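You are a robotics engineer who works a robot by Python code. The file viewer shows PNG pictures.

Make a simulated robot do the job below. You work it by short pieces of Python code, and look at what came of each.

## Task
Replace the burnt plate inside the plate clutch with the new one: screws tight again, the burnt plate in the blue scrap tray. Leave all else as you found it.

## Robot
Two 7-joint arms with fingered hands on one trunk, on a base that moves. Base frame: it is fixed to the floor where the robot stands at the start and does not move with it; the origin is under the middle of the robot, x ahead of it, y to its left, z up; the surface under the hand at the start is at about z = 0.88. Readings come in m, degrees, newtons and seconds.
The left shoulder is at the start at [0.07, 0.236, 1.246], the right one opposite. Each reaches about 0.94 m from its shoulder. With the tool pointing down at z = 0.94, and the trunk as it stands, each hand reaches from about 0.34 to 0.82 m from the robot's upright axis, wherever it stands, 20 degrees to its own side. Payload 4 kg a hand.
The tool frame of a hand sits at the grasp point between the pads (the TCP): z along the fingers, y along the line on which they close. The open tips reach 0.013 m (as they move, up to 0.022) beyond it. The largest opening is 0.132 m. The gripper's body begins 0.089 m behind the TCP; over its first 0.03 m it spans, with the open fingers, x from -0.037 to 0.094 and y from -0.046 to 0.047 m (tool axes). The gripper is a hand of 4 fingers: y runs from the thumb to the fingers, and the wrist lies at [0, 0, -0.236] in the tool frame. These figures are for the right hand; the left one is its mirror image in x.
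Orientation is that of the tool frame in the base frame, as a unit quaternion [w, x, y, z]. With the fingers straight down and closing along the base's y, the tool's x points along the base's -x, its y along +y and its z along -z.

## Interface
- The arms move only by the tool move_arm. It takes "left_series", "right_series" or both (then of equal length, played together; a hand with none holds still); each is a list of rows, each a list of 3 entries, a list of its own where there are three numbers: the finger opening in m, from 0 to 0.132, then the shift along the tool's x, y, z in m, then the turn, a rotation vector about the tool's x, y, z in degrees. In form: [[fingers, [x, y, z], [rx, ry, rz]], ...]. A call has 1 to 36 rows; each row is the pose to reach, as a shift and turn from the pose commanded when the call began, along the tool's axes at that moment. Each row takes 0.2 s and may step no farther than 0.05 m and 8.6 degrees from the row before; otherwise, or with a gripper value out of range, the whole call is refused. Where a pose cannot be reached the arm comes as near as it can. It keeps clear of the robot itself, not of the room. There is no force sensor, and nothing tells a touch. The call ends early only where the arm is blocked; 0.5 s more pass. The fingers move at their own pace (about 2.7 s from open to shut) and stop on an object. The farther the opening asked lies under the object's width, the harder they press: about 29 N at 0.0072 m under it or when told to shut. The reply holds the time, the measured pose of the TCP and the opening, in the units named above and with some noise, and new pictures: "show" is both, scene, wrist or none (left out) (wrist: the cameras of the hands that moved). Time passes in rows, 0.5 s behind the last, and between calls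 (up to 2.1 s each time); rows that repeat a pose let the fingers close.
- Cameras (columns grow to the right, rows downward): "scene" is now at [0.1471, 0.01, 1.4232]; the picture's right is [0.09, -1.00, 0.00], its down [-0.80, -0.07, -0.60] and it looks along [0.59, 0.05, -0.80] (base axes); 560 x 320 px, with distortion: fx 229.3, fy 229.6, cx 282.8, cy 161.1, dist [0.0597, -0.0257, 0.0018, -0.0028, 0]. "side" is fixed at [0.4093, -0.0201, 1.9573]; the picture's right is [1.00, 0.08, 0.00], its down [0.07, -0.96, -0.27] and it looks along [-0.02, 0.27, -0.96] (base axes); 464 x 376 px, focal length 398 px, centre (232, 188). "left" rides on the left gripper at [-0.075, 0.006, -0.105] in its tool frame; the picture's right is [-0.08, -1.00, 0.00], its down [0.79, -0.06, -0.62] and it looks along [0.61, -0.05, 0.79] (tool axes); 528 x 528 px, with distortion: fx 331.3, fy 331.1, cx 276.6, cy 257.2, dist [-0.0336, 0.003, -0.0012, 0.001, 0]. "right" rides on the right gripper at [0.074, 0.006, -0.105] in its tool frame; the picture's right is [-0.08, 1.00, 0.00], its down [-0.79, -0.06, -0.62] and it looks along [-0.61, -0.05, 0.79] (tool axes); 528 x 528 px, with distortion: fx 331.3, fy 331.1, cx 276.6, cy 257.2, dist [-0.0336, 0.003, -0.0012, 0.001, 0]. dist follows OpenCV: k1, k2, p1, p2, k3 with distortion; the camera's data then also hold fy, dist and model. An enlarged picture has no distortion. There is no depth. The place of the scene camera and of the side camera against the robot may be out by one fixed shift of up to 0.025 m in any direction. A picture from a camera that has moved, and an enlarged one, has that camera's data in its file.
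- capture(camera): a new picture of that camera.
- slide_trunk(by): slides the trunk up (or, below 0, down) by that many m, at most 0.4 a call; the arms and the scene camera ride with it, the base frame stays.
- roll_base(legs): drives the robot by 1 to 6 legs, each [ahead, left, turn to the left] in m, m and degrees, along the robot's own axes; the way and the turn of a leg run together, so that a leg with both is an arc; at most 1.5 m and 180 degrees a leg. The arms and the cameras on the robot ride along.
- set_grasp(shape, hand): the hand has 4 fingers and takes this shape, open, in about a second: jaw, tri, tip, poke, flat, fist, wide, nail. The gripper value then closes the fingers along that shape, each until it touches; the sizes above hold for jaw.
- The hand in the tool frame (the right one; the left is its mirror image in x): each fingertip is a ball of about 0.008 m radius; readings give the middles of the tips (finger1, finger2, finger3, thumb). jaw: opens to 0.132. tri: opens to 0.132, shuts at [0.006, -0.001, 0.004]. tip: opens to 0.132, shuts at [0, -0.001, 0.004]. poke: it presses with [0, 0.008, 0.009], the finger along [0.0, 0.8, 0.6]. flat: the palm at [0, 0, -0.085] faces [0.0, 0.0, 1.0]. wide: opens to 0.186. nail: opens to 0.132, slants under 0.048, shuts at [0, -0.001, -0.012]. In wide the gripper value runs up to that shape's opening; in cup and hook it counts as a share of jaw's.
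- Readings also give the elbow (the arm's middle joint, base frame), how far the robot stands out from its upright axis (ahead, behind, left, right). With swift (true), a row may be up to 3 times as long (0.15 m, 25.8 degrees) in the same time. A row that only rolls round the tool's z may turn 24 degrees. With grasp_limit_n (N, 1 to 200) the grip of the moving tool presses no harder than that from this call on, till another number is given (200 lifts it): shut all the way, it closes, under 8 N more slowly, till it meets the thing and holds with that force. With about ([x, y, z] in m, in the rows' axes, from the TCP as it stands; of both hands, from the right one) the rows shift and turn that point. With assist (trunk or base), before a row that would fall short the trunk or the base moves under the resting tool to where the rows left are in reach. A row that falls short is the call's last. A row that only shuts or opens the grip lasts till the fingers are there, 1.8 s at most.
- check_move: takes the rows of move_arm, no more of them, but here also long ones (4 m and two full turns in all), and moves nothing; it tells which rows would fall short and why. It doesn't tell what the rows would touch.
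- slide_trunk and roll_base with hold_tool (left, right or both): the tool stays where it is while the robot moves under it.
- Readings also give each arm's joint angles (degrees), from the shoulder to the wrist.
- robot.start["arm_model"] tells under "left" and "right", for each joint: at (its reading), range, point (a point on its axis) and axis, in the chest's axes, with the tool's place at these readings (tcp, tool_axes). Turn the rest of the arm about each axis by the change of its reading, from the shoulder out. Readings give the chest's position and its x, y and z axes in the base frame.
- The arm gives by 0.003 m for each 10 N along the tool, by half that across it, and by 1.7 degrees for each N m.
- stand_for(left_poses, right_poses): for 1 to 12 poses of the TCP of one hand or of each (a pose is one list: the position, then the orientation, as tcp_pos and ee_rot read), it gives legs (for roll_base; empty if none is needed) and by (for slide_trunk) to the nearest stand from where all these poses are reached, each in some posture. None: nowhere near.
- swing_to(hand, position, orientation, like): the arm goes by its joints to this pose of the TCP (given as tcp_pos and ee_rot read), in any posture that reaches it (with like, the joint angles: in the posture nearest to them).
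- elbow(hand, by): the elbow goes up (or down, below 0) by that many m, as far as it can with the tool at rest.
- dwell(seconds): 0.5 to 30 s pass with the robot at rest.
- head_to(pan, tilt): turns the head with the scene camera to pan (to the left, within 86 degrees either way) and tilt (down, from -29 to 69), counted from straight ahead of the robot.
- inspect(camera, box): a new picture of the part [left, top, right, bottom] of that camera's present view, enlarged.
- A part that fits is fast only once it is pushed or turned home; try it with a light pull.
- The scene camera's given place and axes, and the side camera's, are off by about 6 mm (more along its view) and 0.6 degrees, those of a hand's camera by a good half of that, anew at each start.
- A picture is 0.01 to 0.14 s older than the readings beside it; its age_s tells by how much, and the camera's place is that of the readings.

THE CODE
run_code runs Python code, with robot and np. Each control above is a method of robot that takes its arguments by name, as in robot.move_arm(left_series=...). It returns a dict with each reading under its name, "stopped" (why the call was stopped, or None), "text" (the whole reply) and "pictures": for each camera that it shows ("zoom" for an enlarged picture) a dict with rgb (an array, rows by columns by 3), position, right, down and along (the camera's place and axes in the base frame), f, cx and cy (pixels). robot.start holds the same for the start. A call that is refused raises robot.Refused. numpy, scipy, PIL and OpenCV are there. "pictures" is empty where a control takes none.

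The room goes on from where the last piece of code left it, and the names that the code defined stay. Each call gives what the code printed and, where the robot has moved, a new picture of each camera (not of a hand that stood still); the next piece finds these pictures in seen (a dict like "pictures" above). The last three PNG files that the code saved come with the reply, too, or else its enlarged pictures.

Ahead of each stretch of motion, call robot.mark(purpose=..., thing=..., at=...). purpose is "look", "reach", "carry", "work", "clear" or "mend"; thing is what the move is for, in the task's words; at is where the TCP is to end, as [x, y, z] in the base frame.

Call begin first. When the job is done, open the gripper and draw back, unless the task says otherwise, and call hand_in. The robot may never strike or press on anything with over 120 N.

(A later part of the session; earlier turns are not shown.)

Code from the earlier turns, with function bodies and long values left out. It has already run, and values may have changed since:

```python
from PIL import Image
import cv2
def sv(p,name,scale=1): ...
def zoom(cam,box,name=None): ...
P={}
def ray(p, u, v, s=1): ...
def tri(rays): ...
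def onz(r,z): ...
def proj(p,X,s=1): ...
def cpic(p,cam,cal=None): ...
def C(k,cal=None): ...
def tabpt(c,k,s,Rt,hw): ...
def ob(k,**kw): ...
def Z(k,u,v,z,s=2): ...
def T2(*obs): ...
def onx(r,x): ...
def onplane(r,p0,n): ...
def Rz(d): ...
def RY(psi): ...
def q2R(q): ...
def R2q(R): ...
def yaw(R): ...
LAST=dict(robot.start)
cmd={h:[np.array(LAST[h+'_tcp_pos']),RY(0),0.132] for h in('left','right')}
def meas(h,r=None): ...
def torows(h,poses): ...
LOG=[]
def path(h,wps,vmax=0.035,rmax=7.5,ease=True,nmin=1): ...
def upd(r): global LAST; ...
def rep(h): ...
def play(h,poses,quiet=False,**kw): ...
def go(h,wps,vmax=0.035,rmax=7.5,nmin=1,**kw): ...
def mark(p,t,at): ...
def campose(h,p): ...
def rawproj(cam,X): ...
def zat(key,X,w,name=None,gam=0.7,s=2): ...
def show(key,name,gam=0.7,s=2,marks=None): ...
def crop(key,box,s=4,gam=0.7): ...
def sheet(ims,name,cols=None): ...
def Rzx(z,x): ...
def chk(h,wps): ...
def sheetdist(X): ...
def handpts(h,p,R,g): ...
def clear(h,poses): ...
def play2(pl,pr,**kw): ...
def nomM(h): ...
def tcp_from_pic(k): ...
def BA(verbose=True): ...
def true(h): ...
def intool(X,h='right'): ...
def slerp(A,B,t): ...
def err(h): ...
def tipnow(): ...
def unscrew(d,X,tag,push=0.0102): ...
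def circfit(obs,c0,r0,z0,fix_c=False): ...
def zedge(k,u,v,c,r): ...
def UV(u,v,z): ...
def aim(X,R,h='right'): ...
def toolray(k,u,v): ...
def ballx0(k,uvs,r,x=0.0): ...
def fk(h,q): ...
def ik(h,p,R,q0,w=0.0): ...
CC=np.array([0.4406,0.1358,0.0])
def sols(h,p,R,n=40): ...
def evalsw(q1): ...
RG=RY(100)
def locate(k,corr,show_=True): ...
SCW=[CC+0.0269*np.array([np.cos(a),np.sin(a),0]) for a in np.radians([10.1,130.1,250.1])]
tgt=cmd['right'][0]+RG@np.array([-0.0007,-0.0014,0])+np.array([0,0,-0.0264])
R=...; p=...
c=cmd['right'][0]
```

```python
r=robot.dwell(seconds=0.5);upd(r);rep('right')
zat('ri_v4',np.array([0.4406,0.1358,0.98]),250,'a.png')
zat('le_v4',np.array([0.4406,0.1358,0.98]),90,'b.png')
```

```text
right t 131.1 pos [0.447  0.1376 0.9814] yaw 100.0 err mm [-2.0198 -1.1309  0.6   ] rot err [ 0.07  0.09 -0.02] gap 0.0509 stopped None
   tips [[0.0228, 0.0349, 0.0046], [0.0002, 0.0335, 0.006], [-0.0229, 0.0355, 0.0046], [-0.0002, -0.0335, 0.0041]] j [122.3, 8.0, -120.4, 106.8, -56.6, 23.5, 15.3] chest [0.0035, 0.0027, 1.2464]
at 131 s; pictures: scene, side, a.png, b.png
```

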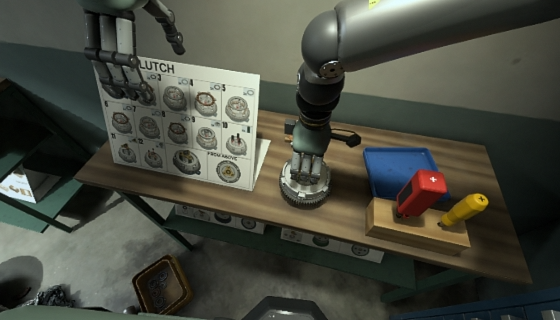

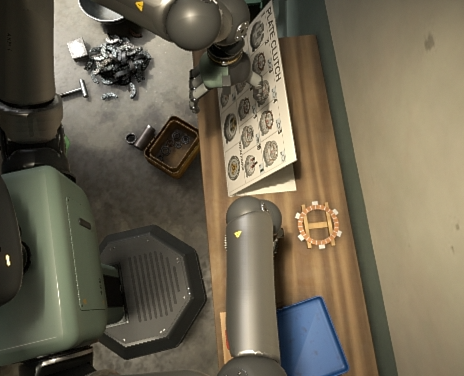

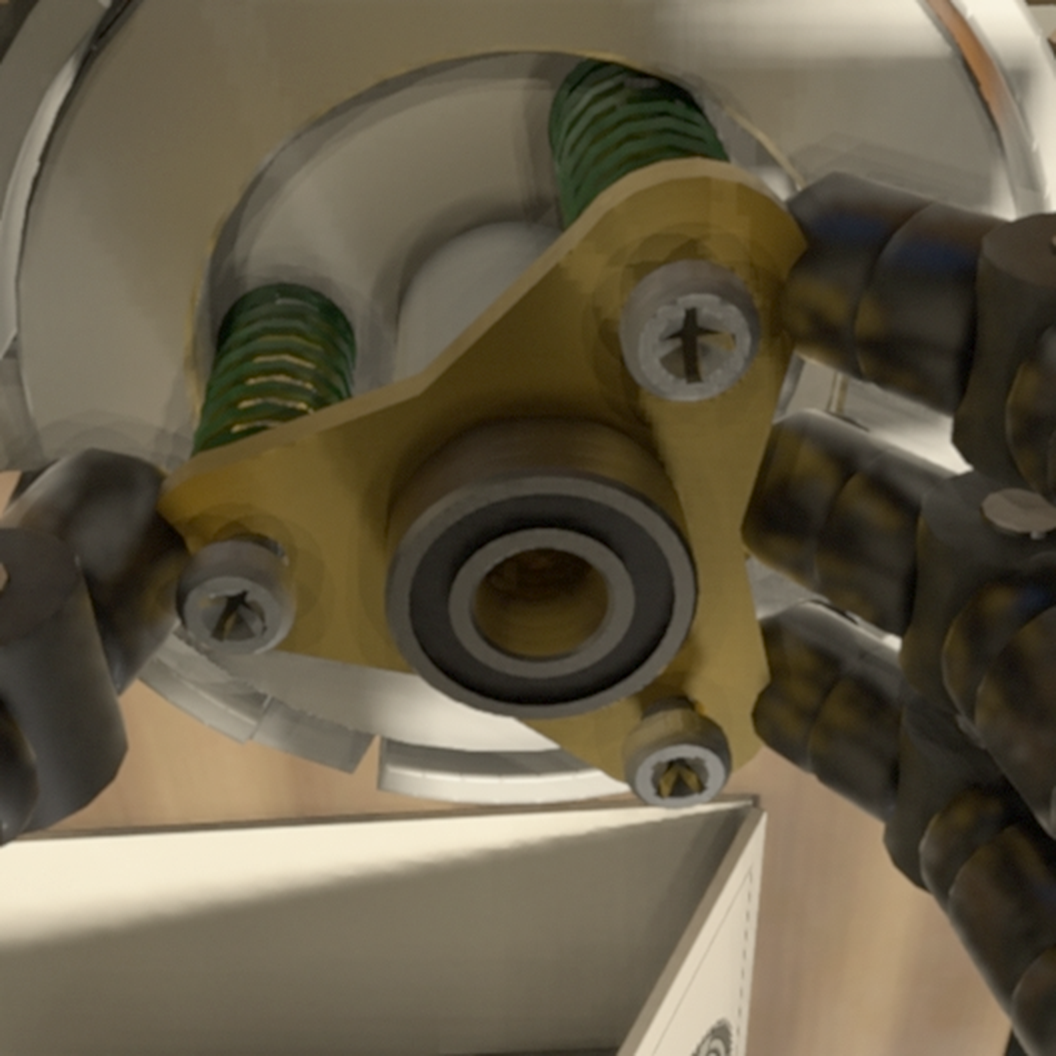

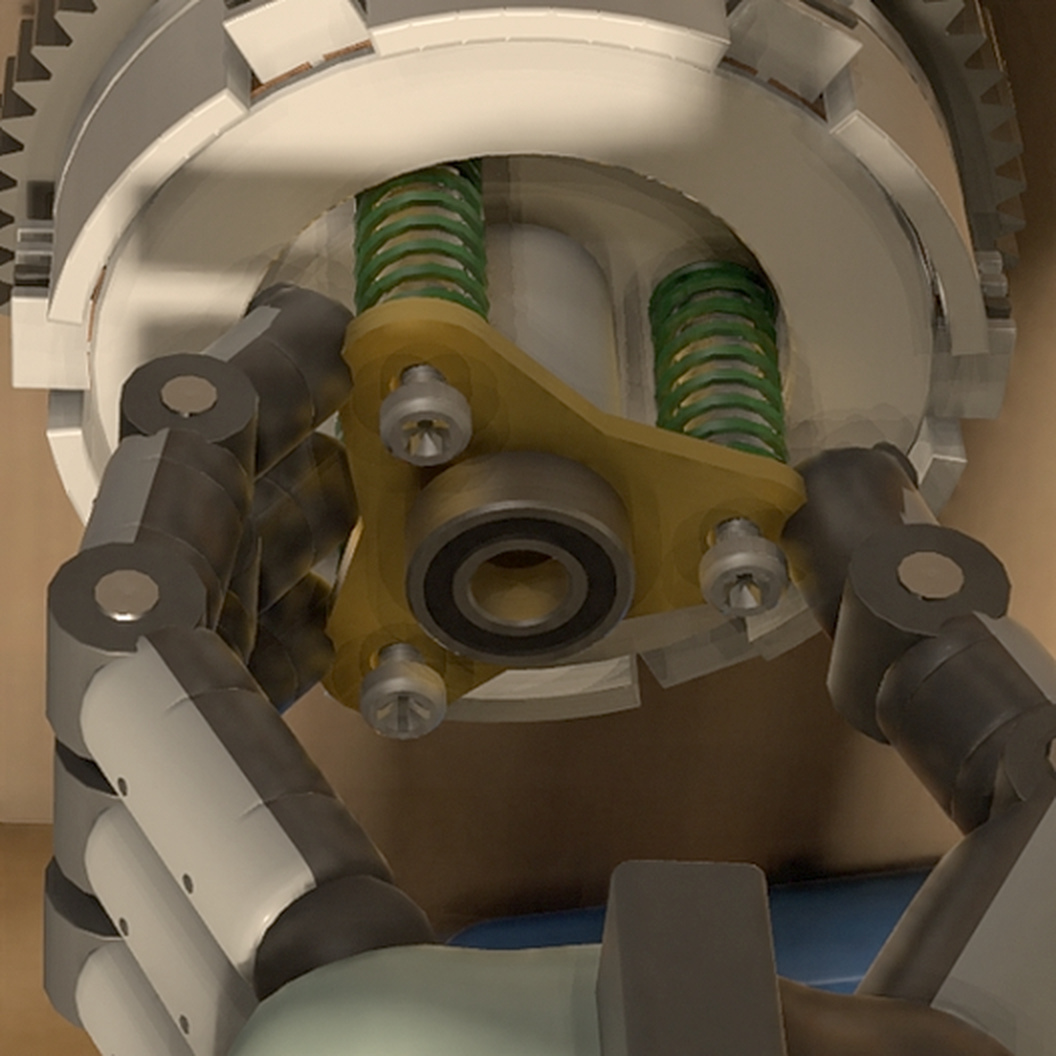

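```python
c=cmd['right'][0].copy()
LIFT_PICK=[c.copy(),RG.copy()]
mark('carry','lifter plate with its three screws',[0.68,-0.14,0.915])
play('right',[(c+[0,0,z],RG,0.054) for z in (0.003,0.007,0.012)])
zat('ri_v5',np.array([0.4406,0.1358,0.985]),300,'a.png')
zat('le_v5',np.array([0.4406,0.1358,0.985]),100,'b.png')
zat('sc_v5',np.array([0.4406,0.1358,0.98]),70,'c.png')
```

```text
right t 132.2 pos [0.4466 0.137  0.9936] yaw 100.0 err mm [-2.4198 -1.7309  0.8   ] rot err [ 0.07  0.09 -0.02] gap 0.0511 stopped None
   tips [[0.0228, 0.0332, 0.005], [-0.0011, 0.034, 0.0046], [-0.0234, 0.0348, 0.0052], [0.0006, -0.0356, 0.0035]] j [123.5, 8.5, -119.6, 107.0, -57.4, 24.8, 15.1] chest [0.0036, 0.0026, 1.2464]
at 132 s; pictures: scene, right, side, a.png, b.png, c.png
```

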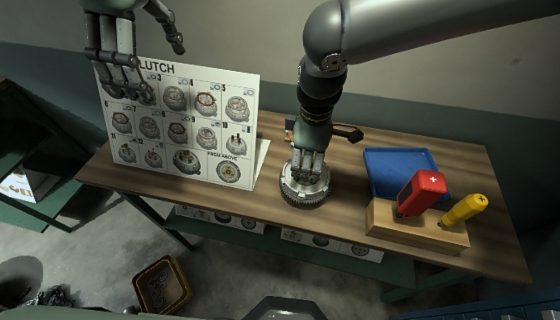

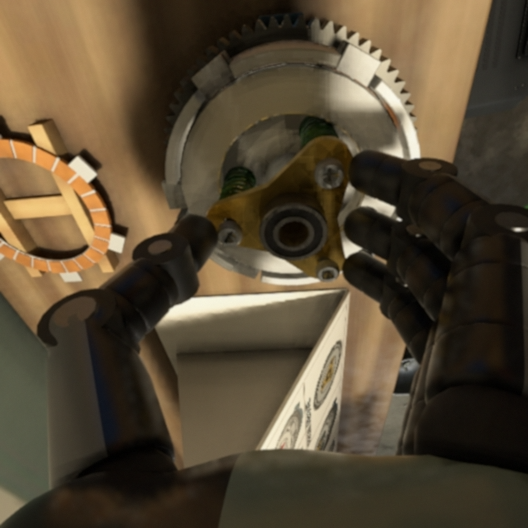

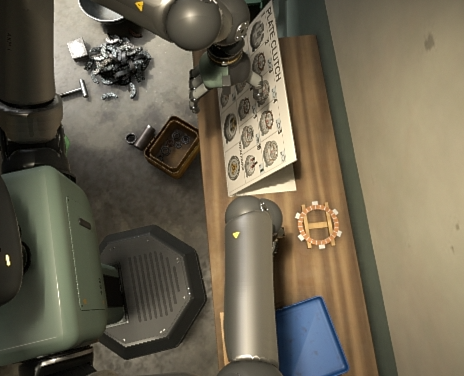

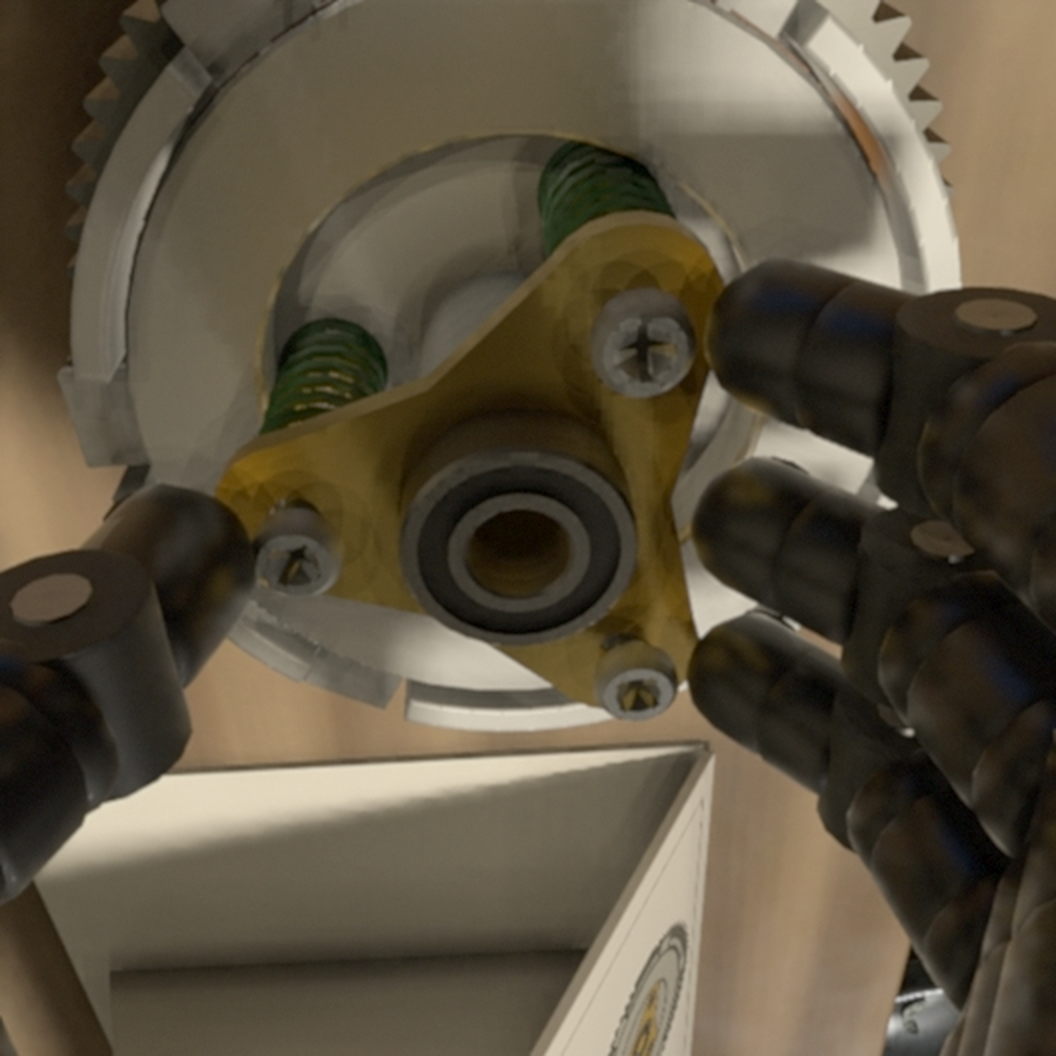

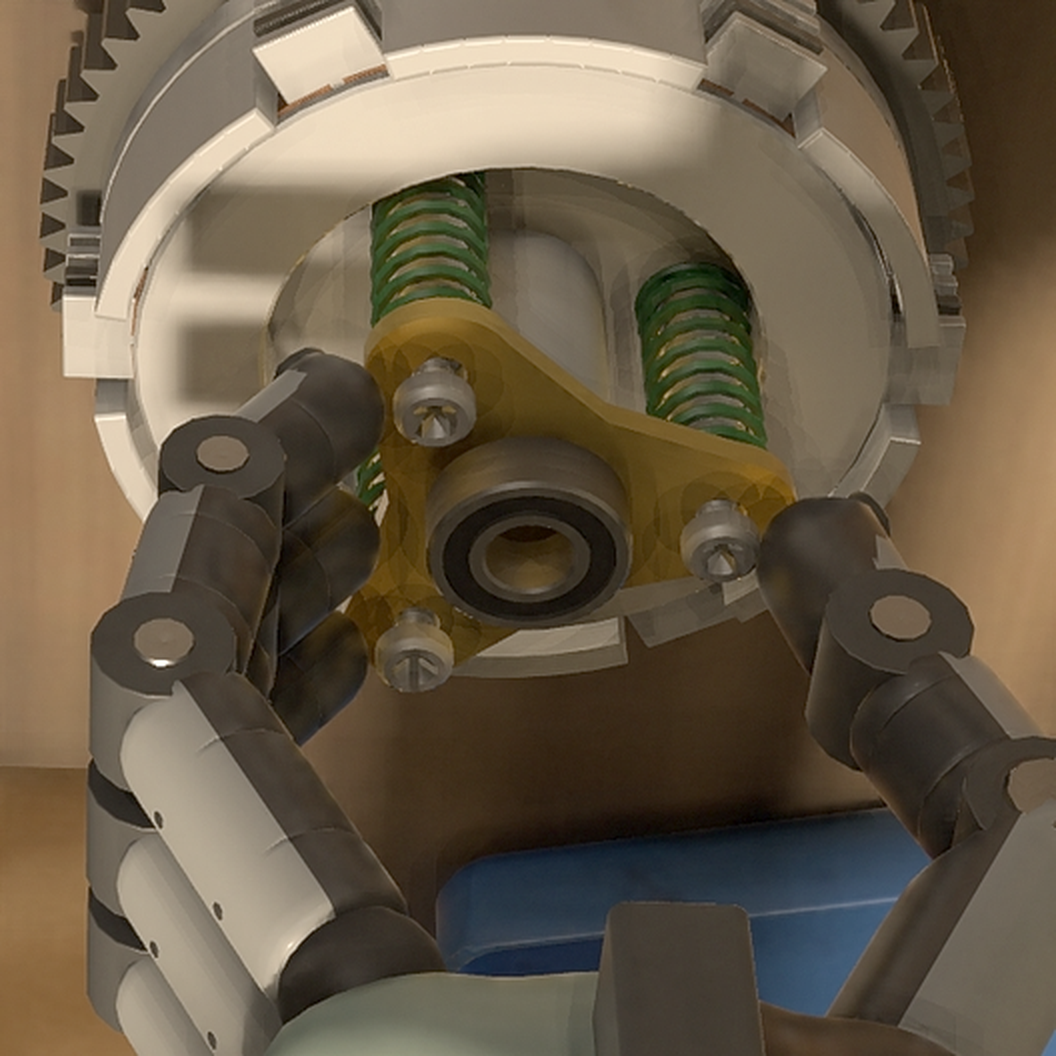

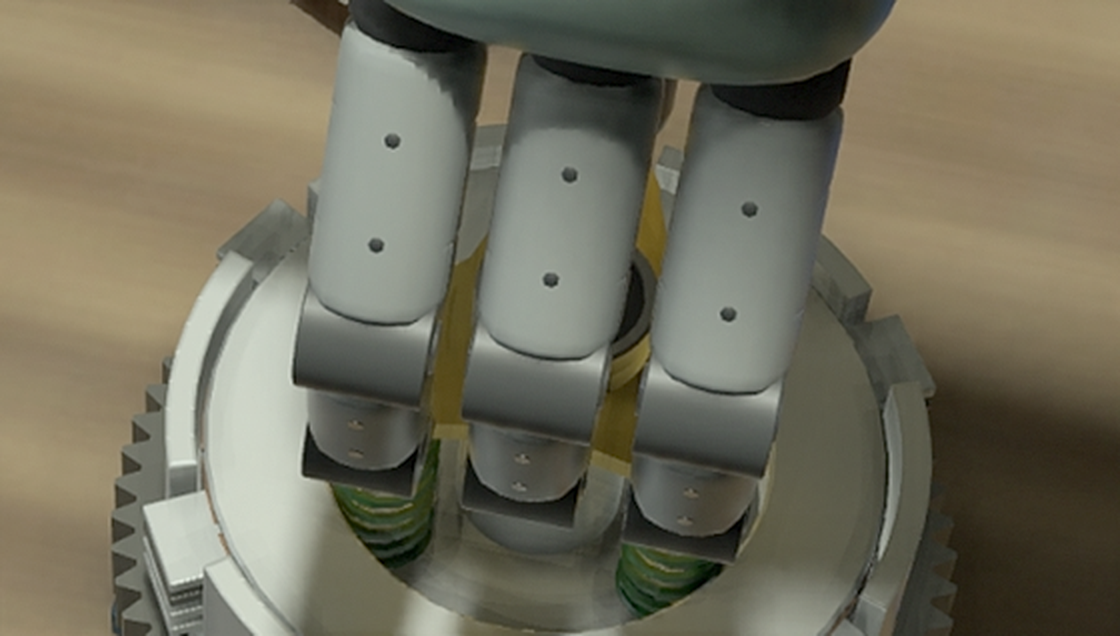

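```python
for d,c in LOG:
    if 'right_finger_gap' in d:
        ft=d['right_fingertips']
        print(round(d['time_s'],1),d['right_shape'],'cmd',round(c['right'][2],4),'gap',d['right_finger_gap'],'z',round(d['right_tcp_pos'][2],4), np.round(np.array(ft if not isinstance(ft,dict) else list(ft.values())),4)[:,2].tolist())
print(LAST['text'])
```

```text
2.6 jaw cmd 0.066 gap 0.0665 z 1.1399 [0.0051, 0.0053, 0.0045, 0.0039]
4.0 jaw cmd 0.06 gap 0.06 z 1.0403 [0.0041, 0.005, 0.0052, 0.0044]
5.5 jaw cmd 0.0 gap 0.0356 z 1.0404 [0.0046, 0.0052, 0.0052, 0.0031]
8.6 jaw cmd 0 gap 0.035 z 1.1613 [0.0046, 0.0052, 0.0052, 0.0033]
9.7 jaw cmd 0 gap 0.035 z 1.1428 [0.0046, 0.0052, 0.0052, 0.0033]
10.7 jaw cmd 0 gap 0.035 z 1.1355 [0.0046, 0.0052, 0.0052, 0.0033]
11.6 jaw cmd 0 gap 0.0354 z 1.1365 [0.0046, 0.0052, 0.0052, 0.003]
18.7 jaw cmd 0 gap 0.0357 z 1.1534 [0.0046, 0.0052, 0.0052, 0.003]
19.6 jaw cmd 0 gap 0.0357 z 1.1534 [0.0046, 0.0052, 0.0052, 0.003]
24.2 jaw cmd 0 gap 0.0356 z 1.2088 [0.0046, 0.0052, 0.0052, 0.003]
25.5 jaw cmd 0 gap 0.0356 z 1.2087 [0.0046, 0.0052, 0.0052, 0.003]
27.1 jaw cmd 0 gap 0.0356 z 1.2088 [0.0046, 0.0052, 0.0052, 0.003]
31.4 jaw cmd 0 gap 0.0356 z 1.1501 [0.0046, 0.0052, 0.0052, 0.003]
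32.5 jaw cmd 0.0 gap 0.0356 z 1.1373 [0.0046, 0.0052, 0.0052, 0.003]
33.6 jaw cmd 0 gap 0.0356 z 1.1351 [0.0046, 0.0052, 0.0052, 0.003]
35.1 jaw cmd 0 gap 0.0357 z 1.137 [0.0046, 0.0052, 0.0052, 0.003]
36.7 jaw cmd 0 gap 0.0357 z 1.1386 [0.0046, 0.0052, 0.0052, 0.003]
38.7 jaw cmd 0 gap 0.0361 z 1.1407 [0.0046, 0.0052, 0.0052, 0.003]
39.7 jaw cmd 0 gap 0.036 z 1.1551 [0.0046, 0.0052, 0.0052, 0.003]
41.1 jaw cmd 0.0 gap 0.036 z 1.1431 [0.0046, 0.0052, 0.0052, 0.003]
43.7 jaw cmd 0 gap 0.036 z 1.1362 [0.0046, 0.0052, 0.0052, 0.003]
45.8 jaw cmd 0 gap 0.036 z 1.1528 [0.0046, 0.0052, 0.0052, 0.003]
47.6 jaw cmd 0 gap 0.0361 z 1.1376 [0.0046, 0.0052, 0.0052, 0.003]
48.7 jaw cmd 0 gap 0.0356 z 1.1376 [0.0046, 0.0045, 0.0052, 0.003]
49.9 jaw cmd 0 gap 0.0356 z 1.1381 [0.0046, 0.0045, 0.0052, 0.0015]
51.1 jaw cmd 0 gap 0.0356 z 1.1381 [0.0046, 0.0045, 0.0052, 0.0015]
52.6 jaw cmd 0 gap 0.0358 z 1.1401 [0.0046, 0.0045, 0.0052, 0.0036]
58.0 jaw cmd 0.0 gap 0.0357 z 1.1431 [0.0046, 0.0056, 0.0052, 0.0036]
62.1 jaw cmd 0 gap 0.0357 z 1.157 [0.0046, 0.0056, 0.0052, 0.0036]
64.4 jaw cmd 0.0 gap 0.0357 z 1.1104 [0.0046, 0.0056, 0.0052, 0.0036]
66.0 jaw cmd 0.0 gap 0.0357 z 1.0403 [0.0046, 0.0056, 0.0052, 0.0036]
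67.4 jaw cmd 0.06 gap 0.0602 z 1.0401 [0.005, 0.0049, 0.004, 0.0045]
68.8 jaw cmd 0.06 gap 0.0603 z 1.1386 [0.0049, 0.0049, 0.0048, 0.0045]
69.7 tip cmd 0.06 gap 0.1297 z 1.1381 [-0.0089, 0.0049, -0.0095, 0.0042]
72.4 tip cmd 0.037 gap 0.0331 z 1.0121 [-0.0105, 0.0038, -0.0098, 0.0034]
73.6 tip cmd 0.035 gap 0.0344 z 0.9952 [-0.0115, 0.0049, -0.0121, 0.0041]
74.7 tip cmd 0.022 gap 0.027 z 0.9957 [-0.0046, 0.0039, -0.0062, 0.0034]
76.3 tip cmd 0.022 gap 0.0217 z 1.0101 [-0.0097, 0.0053, -0.0121, 0.0051]
78.6 tip cmd 0.132 gap 0.0695 z 1.1434 [-0.0097, 0.0062, -0.0121, 0.0033]
79.8 jaw cmd 0.132 gap 0.1318 z 1.1435 [0.0043, 0.0055, 0.0069, 0.0042]
81.7 jaw cmd 0.062 gap 0.0706 z 1.1379 [0.0055, 0.0052, 0.0059, 0.003]
83.2 jaw cmd 0.058 gap 0.0587 z 1.0385 [0.0054, 0.0051, 0.0045, 0.004]
84.8 jaw cmd 0.0 gap 0.0363 z 1.0388 [0.0049, 0.0052, 0.0053, 0.0028]
87.7 jaw cmd 0 gap 0.0352 z 1.15 [0.0049, 0.0052, 0.0048, 0.0036]
89.2 jaw cmd 0 gap 0.0356 z 1.1387 [0.0049, 0.0052, 0.0048, 0.0036]
90.4 jaw cmd 0 gap 0.0356 z 1.1399 [0.0049, 0.0052, 0.0048, 0.0036]
92.6 jaw cmd 0 gap 0.0356 z 1.156 [0.0049, 0.0052, 0.0048, 0.0036]
94.9 jaw cmd 0.0 gap 0.0356 z 1.1088 [0.0049, 0.0052, 0.0048, 0.0036]
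96.5 jaw cmd 0.0 gap 0.0356 z 1.042 [0.0049, 0.0052, 0.0048, 0.0036]
97.8 jaw cmd 0.06 gap 0.0599 z 1.0418 [0.0052, 0.0051, 0.0051, 0.0034]
99.5 jaw cmd 0.132 gap 0.0865 z 1.1394 [0.005, 0.0053, 0.005, 0.0036]
100.6 tip cmd 0.132 gap 0.132 z 1.139 [-0.0104, 0.0043, -0.0102, 0.0041]
103.1 tip cmd 0.037 gap 0.0366 z 1.0124 [-0.0085, 0.0028, -0.0116, 0.0037]
104.6 tip cmd 0.037 gap 0.0389 z 0.994 [-0.0107, 0.0043, -0.0116, 0.0033]
105.3 tip cmd 0.021 gap 0.0356 z 0.995 [-0.0107, 0.0052, -0.0116, 0.004]
106.9 tip cmd 0.021 gap 0.029 z 0.9942 [0.0012, 0.003, 0.0015, 0.0037]
108.6 tip cmd 0.021 gap 0.0185 z 1.0083 [0.0035, 0.0037, 0.0031, 0.0019]
109.8 tip cmd 0.021 gap 0.0208 z 1.0006 [-0.0119, 0.005, -0.0115, 0.0025]
111.0 tip cmd 0.05 gap 0.0455 z 1.0153 [-0.0119, 0.0058, -0.0111, 0.0035]
111.9 nail cmd 0.05 gap 0.1314 z 1.0153 [-0.0119, 0.0068, -0.0111, 0.0045]
114.8 nail cmd 0.038 gap 0.0379 z 1.0153 [-0.0103, -0.0112, -0.0102, -0.0122]
117.1 nail cmd 0.132 gap 0.0843 z 1.129 [-0.0103, 0.0043, -0.0102, 0.0038]
120.3 nail cmd 0.132 gap 0.1321 z 1.1288 [-0.0103, 0.0049, -0.0102, 0.0042]
121.2 nail cmd 0.132 gap 0.1321 z 1.1287 [-0.0103, 0.0049, -0.0102, 0.0042]
123.2 nail cmd 0.132 gap 0.1321 z 1.1288 [-0.0103, 0.0049, -0.0102, 0.0042]
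124.1 jaw cmd 0.132 gap 0.1321 z 1.1287 [0.005, 0.0049, 0.0048, 0.0042]
127.4 jaw cmd 0.074 gap 0.0735 z 1.0093 [0.0053, 0.0037, 0.0047, 0.0039]
128.5 jaw cmd 0.074 gap 0.0738 z 0.9811 [0.0053, 0.0037, 0.0048, 0.0039]
130.6 jaw cmd 0.054 gap 0.0509 z 0.9814 [0.0054, 0.0048, 0.0046, 0.0031]
131.1 jaw cmd 0.054 gap 0.0509 z 0.9814 [0.0046, 0.006, 0.0046, 0.0041]
132.2 jaw cmd 0.054 gap 0.0511 z 0.9936 [0.005, 0.0046, 0.0052, 0.0035]
time_s: 132.2
left_tcp_pos: [0.3582, 0.3861, 1.2285]
left_ee_rot: [0.002, 0.755, -0.656, 0.0]
left_finger_gap: 0.1094
left_shape: jaw
left_fingertips: [[-0.0233, 0.0626, 0.0057], [0.0001, 0.063, 0.0048], [0.023, 0.062, 0.0059], [-0.0002, -0.0649, 0.0034]]
left_joint angles: [-21.6, 146.1, 46.0, 105.9, -81.1, 50.8, -46.1]
left_elbow: [0.0616, 0.4532, 1.5182]
right_tcp_pos: [0.4466, 0.137, 0.9936]
right_ee_rot: [0.0, 0.766, -0.643, -0.001]
right_finger_gap: 0.0511
right_shape: jaw
right_fingertips: [[0.0228, 0.0332, 0.005], [-0.0011, 0.034, 0.0046], [-0.0234, 0.0348, 0.0052], [0.0006, -0.0356, 0.0035]]
right_joint angles: [123.5, 8.5, -119.6, 107.0, -57.4, 24.8, 15.1]
right_elbow: [0.4308, -0.133, 1.4267]
right joints allow a turn about the tool's z of: [160.0, -200.0]
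trunk travel left (down, up): [-0.726, 0.214]
robot x, y, heading: [-0.0007, 0.0046, 17.9]
stands out: [0.54, 0.288, 0.494, 0.331]
chest position: [0.0036, 0.0026, 1.2464]
chest axes: [[0.9506, 0.3103, -0.0033], [-0.3103, 0.9506, -0.0008], [0.0028, 0.0018, 1.0]]
head pan, tilt: [5.3, 53.1]
at 132 s; pictures: none, as the robot has not moved
```

```python
def warp(key,ref,S=2):
    """re-project picture key into the view ref (same camera place)"""
    a=P[key];b=P[ref]
    def K(p): return np.array([[p['f'],0,p['cx']],[0,p['f'],p['cy']],[0,0,1.]])
    def RR(p): return np.array([p['right'],p['down'],p['along']],float)
    H=K(b)@RR(b)@RR(a).T@np.linalg.inv(K(a))
    Sx=np.diag([S,S,1.]);h,w=b['rgb'].shape[:2]
    return cv2.warpPerspective(a['rgb'],Sx@H,(w*S,h*S),flags=cv2.INTER_CUBIC)
zat('le_v6',np.array([0.4406,0.1358,0.982]),70)
ims=[(255*(warp(k,'le_v6')/255.)**0.7).astype(np.uint8) for k in('le_v2','le_v4','le_v6')]
for im,n in zip(ims,'abc'):
    im=im.copy()
    for y in range(0,1056,100): im[y,::6]=[0,255,255]
    for x in range(0,1056,100): im[::6,x]=[0,255,255]
    Image.fromarray(im).save(n+'.png')
```

```text
at 132 s; pictures: a.png, b.png, c.png
```

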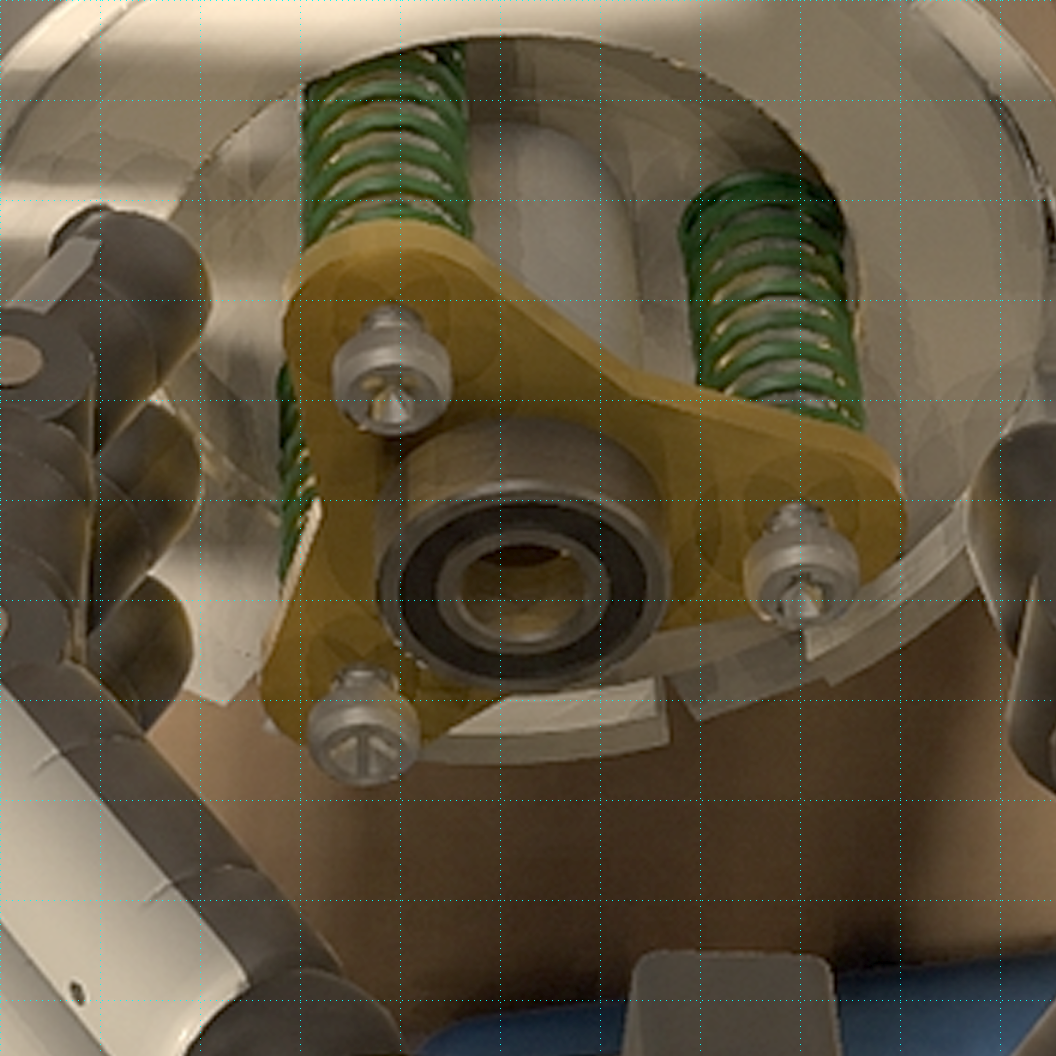

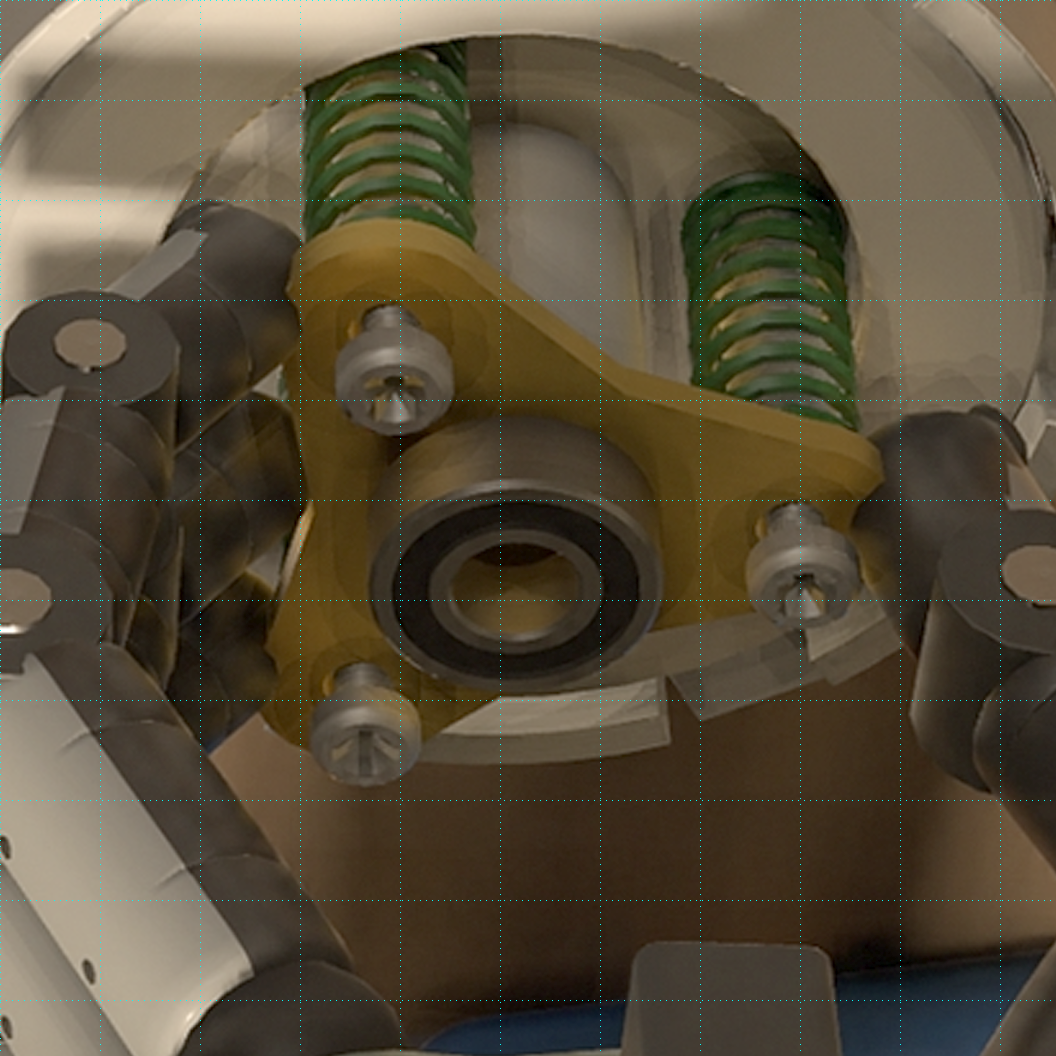

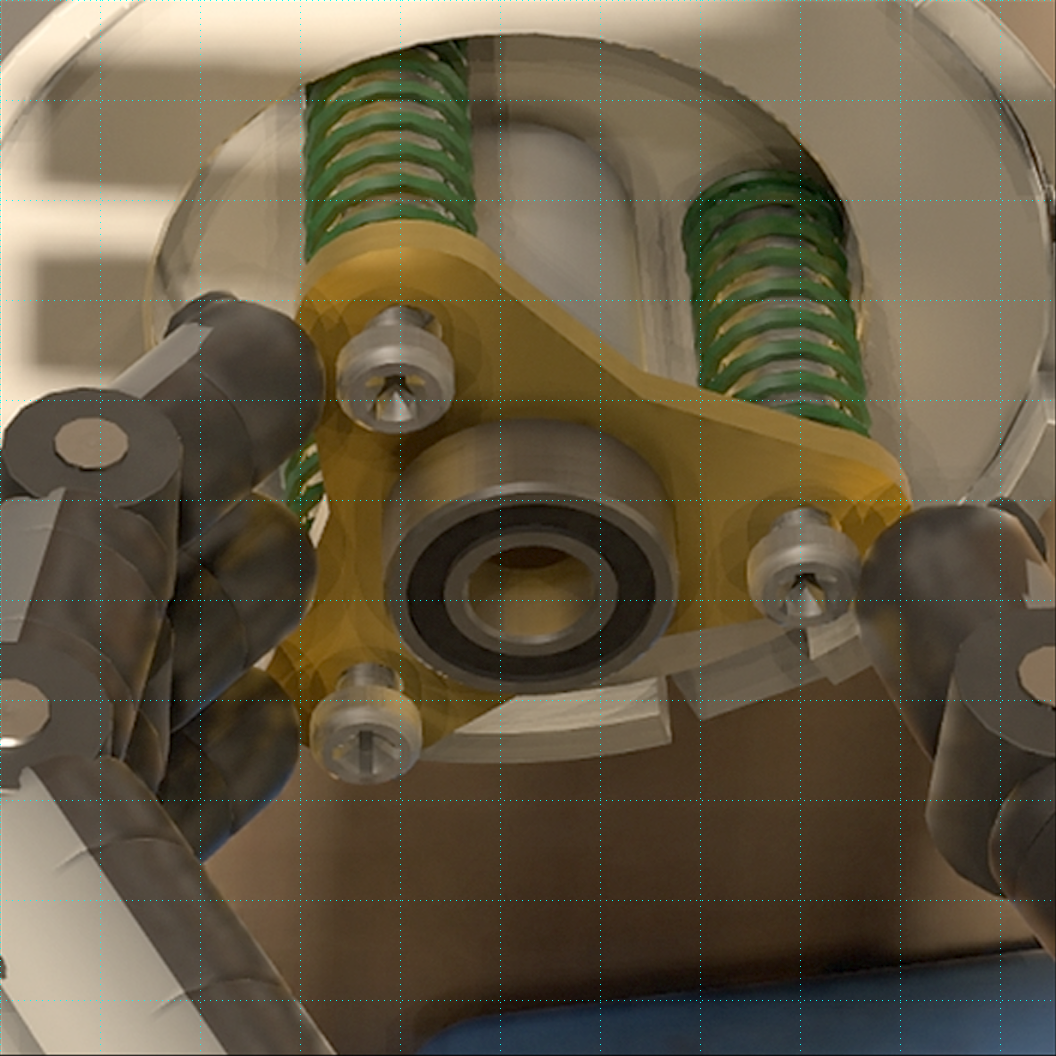

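```python
print(list(P.keys()))
```

```text
['sc_cl', 'si_cl', 'le_cl', 'sc_dr', 'si_dr', 'si_np', 'sc_rh', 'sc_lh', 'si_all', 'sc_np', 'le_np', 'ri_np', 'ri_bl', 'sc_tr', 'le_sh', 'sc_sh', 'si_sh', 'ri_d1', 'sc_d1', 'ri_d2', 'ri_d3', 'ri_d4', 'sc_d4', 'ri_d5', 'sc_d5', 'ri_e1', 'sc_e1', 'le_e1', 'sc_e2', 'le_e2', 'sc_e3', 'sc_e4', 'le_e4', 'sc_e5', 'le_e5', 'sc_e6', 'le_e6', 'le_e7', 'sc_e7', 'ri_e7', 'le_e8', 'sc_e8', 'ri_e8', 'sc_e9', 'le_f1', 'sc_f1', 'sc_f2', 'le_f2', 'si_f2', 'le_tmp', 'ri_tmp', 'le_f3', 'ri_f3', 'sc_f4', 'ri_f4', 'le_f5', 'sc_g1', 'le_g1', 'ri_g1', 'le_g2', 'ri_g2', 'le_h0', 'le_h1', 'le_h2', 'le_h9', 'sc_h9', 'le_i1', 'sc_i1', 'le_i2', 'sc_i2', 'le_j1a', 'le_j1b', 'le_j2', 'sc_j2', 'le_k0', 'le_k1', 'le_k2', 'le_k3', 'le_k9', 'le_k20', 'sc_k20', 'le_l1', 'sc_l1', 'le_l2', 'sc_l2', 'sc_m1', 'ri_m1', 'le_m1', 'sc_m2', 'si_m2', 'le_m3', 'sc_m3', 'ri_n1', 'le_n1', 'sc_n1', 'si_n2', 'ri_n3', 'le_n3', 'ri_n4', 'le_n4', 'sc_n4', 'le_o0', 'le_o1', 'le_o2', 'ri_o3', 'ri_p1', 'le_p2', 'sc_p2', 'le_q1', 'le_q2', 'le_q3', 'le_q4', 'sc_q4', 'sc_r1', 'le_r1', 'ri_r2', 'le_r2', 'ri_r3', 'le_r3', 'ri_r4', 'ri_r5', 'le_r5', 'ri_r6', 'le_r6', 'ri_r7', 'le_r7', 'sc_r7', 'ri_r8', 'le_r8', 'sc_r8', 'ri_s1', 'le_s1', 'le_s2', 'le_s3', 'ri_s2', 'ri_s3', 'sc_s3', 'sc_t1', 'ri_t1', 'le_t1', 'sc_u1', 'le_u1', 'ri_u2', 'le_u3', 'ri_v1', 'sc_v1', 'le_v1', 'ri_v2', 'le_v2', 'sc_v2', 'ri_v3', 'le_v3', 'ri_v4', 'le_v4', 'ri_v5', 'le_v5', 'sc_v5', 'le_v6']
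at 132 s; pictures: none, as the robot has not moved
```

```python
for k,n in zip(('le_r6','le_r7','ri_r7'),'abc'): show(k,n+'.png')
```

```text
at 132 s; pictures: a.png, b.png, c.png
```

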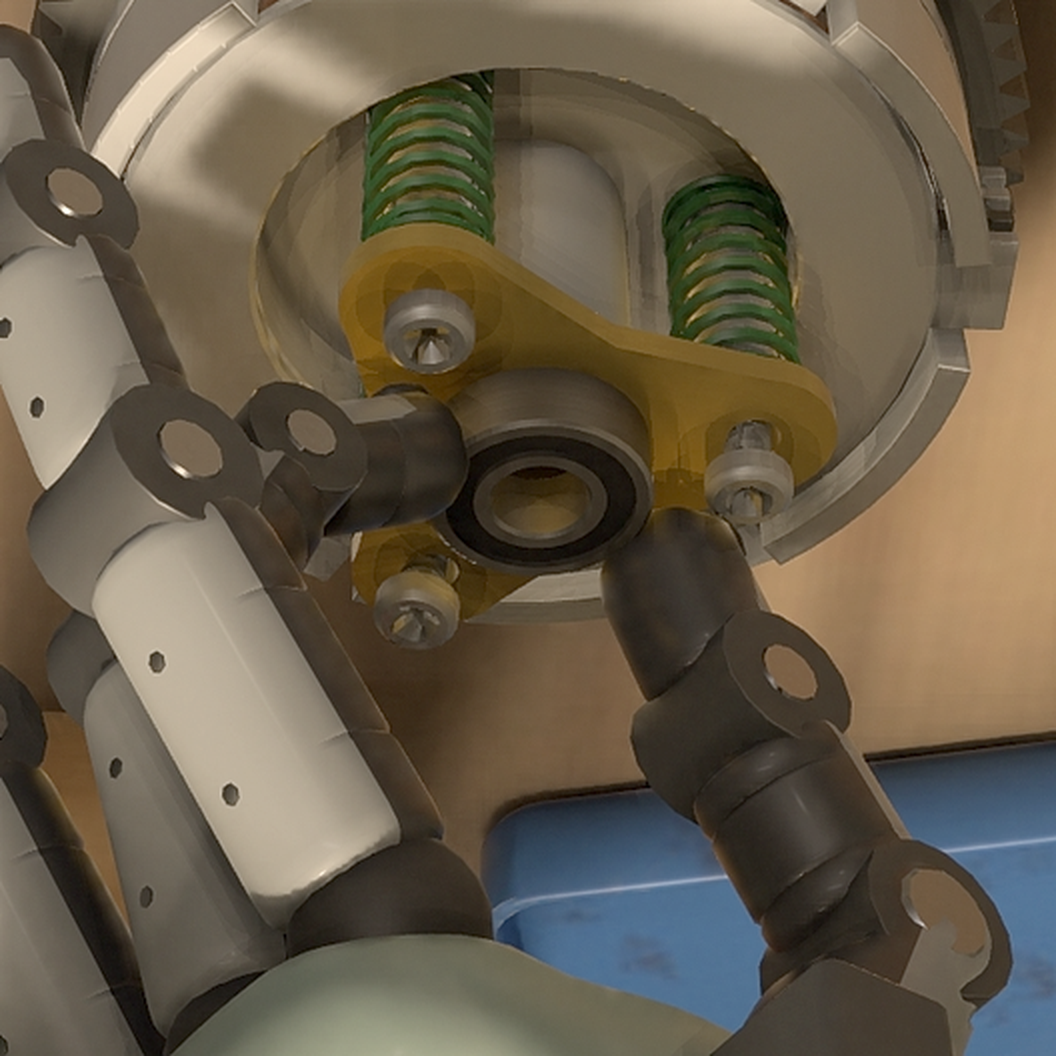

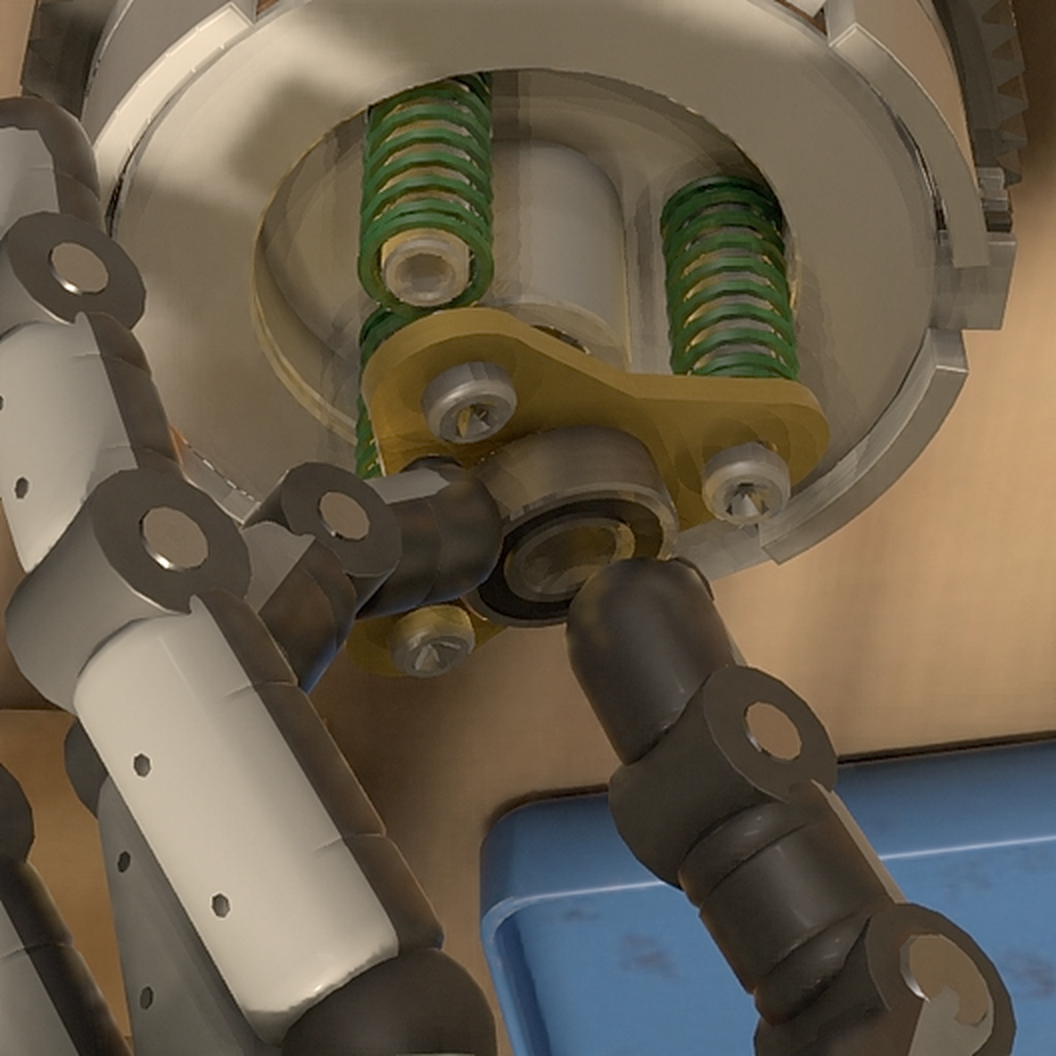

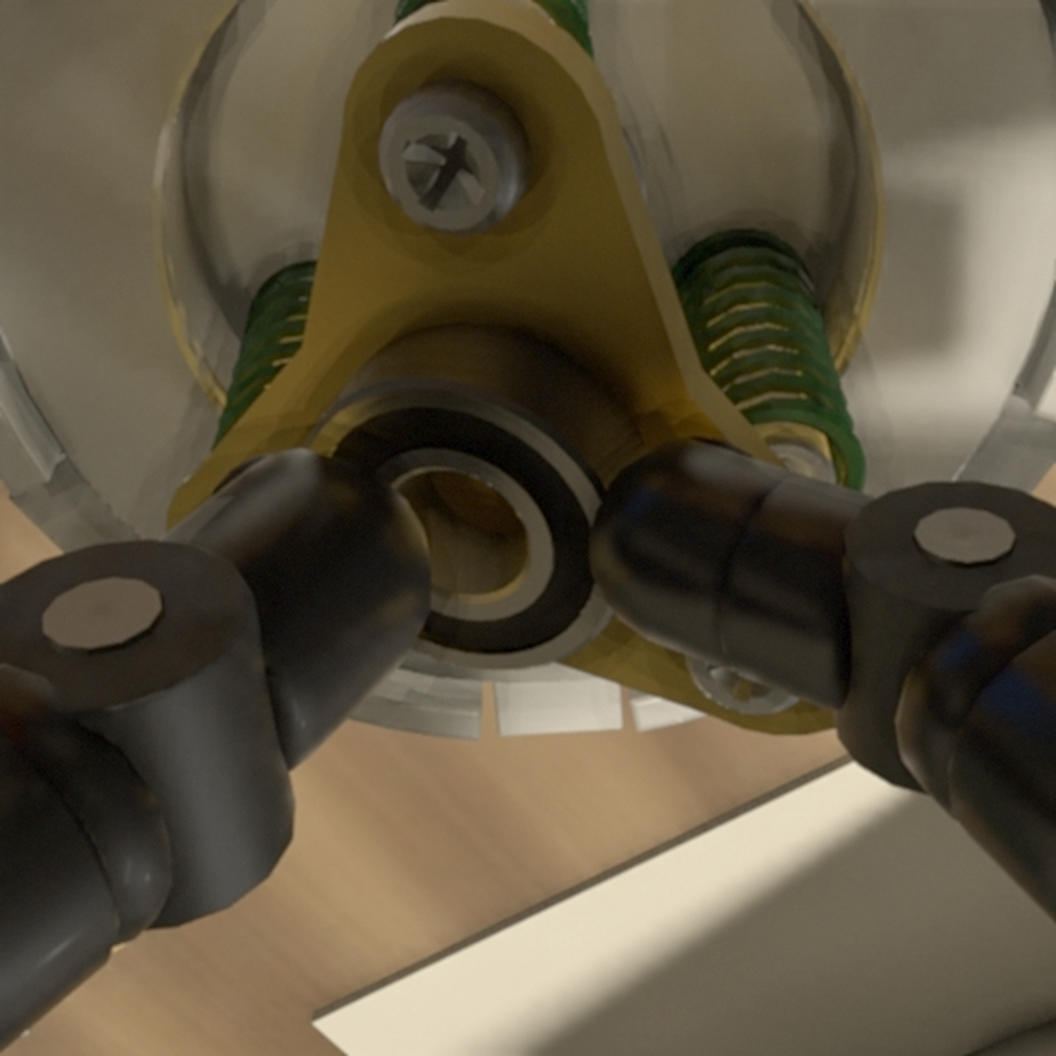

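```python
ks=['le_n3','le_n4','le_o0','le_o1','le_o2','le_r5','le_r6','le_r7','le_r8']
ims=[]
for k in ks:
    im=(255*(warp(k,'le_v6',1)/255.)**0.7).astype(np.uint8).copy()
    for y in range(0,528,50): im[y,::6]=[0,255,255]
    for x in range(0,528,50): im[::6,x]=[0,255,255]
    cv2.putText(im,k,(5,20),0,0.7,(255,255,255),2)
    ims.append(im)
Image.fromarray(np.vstack([np.hstack(ims[i:i+3]) for i in(0,3,6)])).save('a.png')
```

```text
at 132 s; pictures: a.png
```

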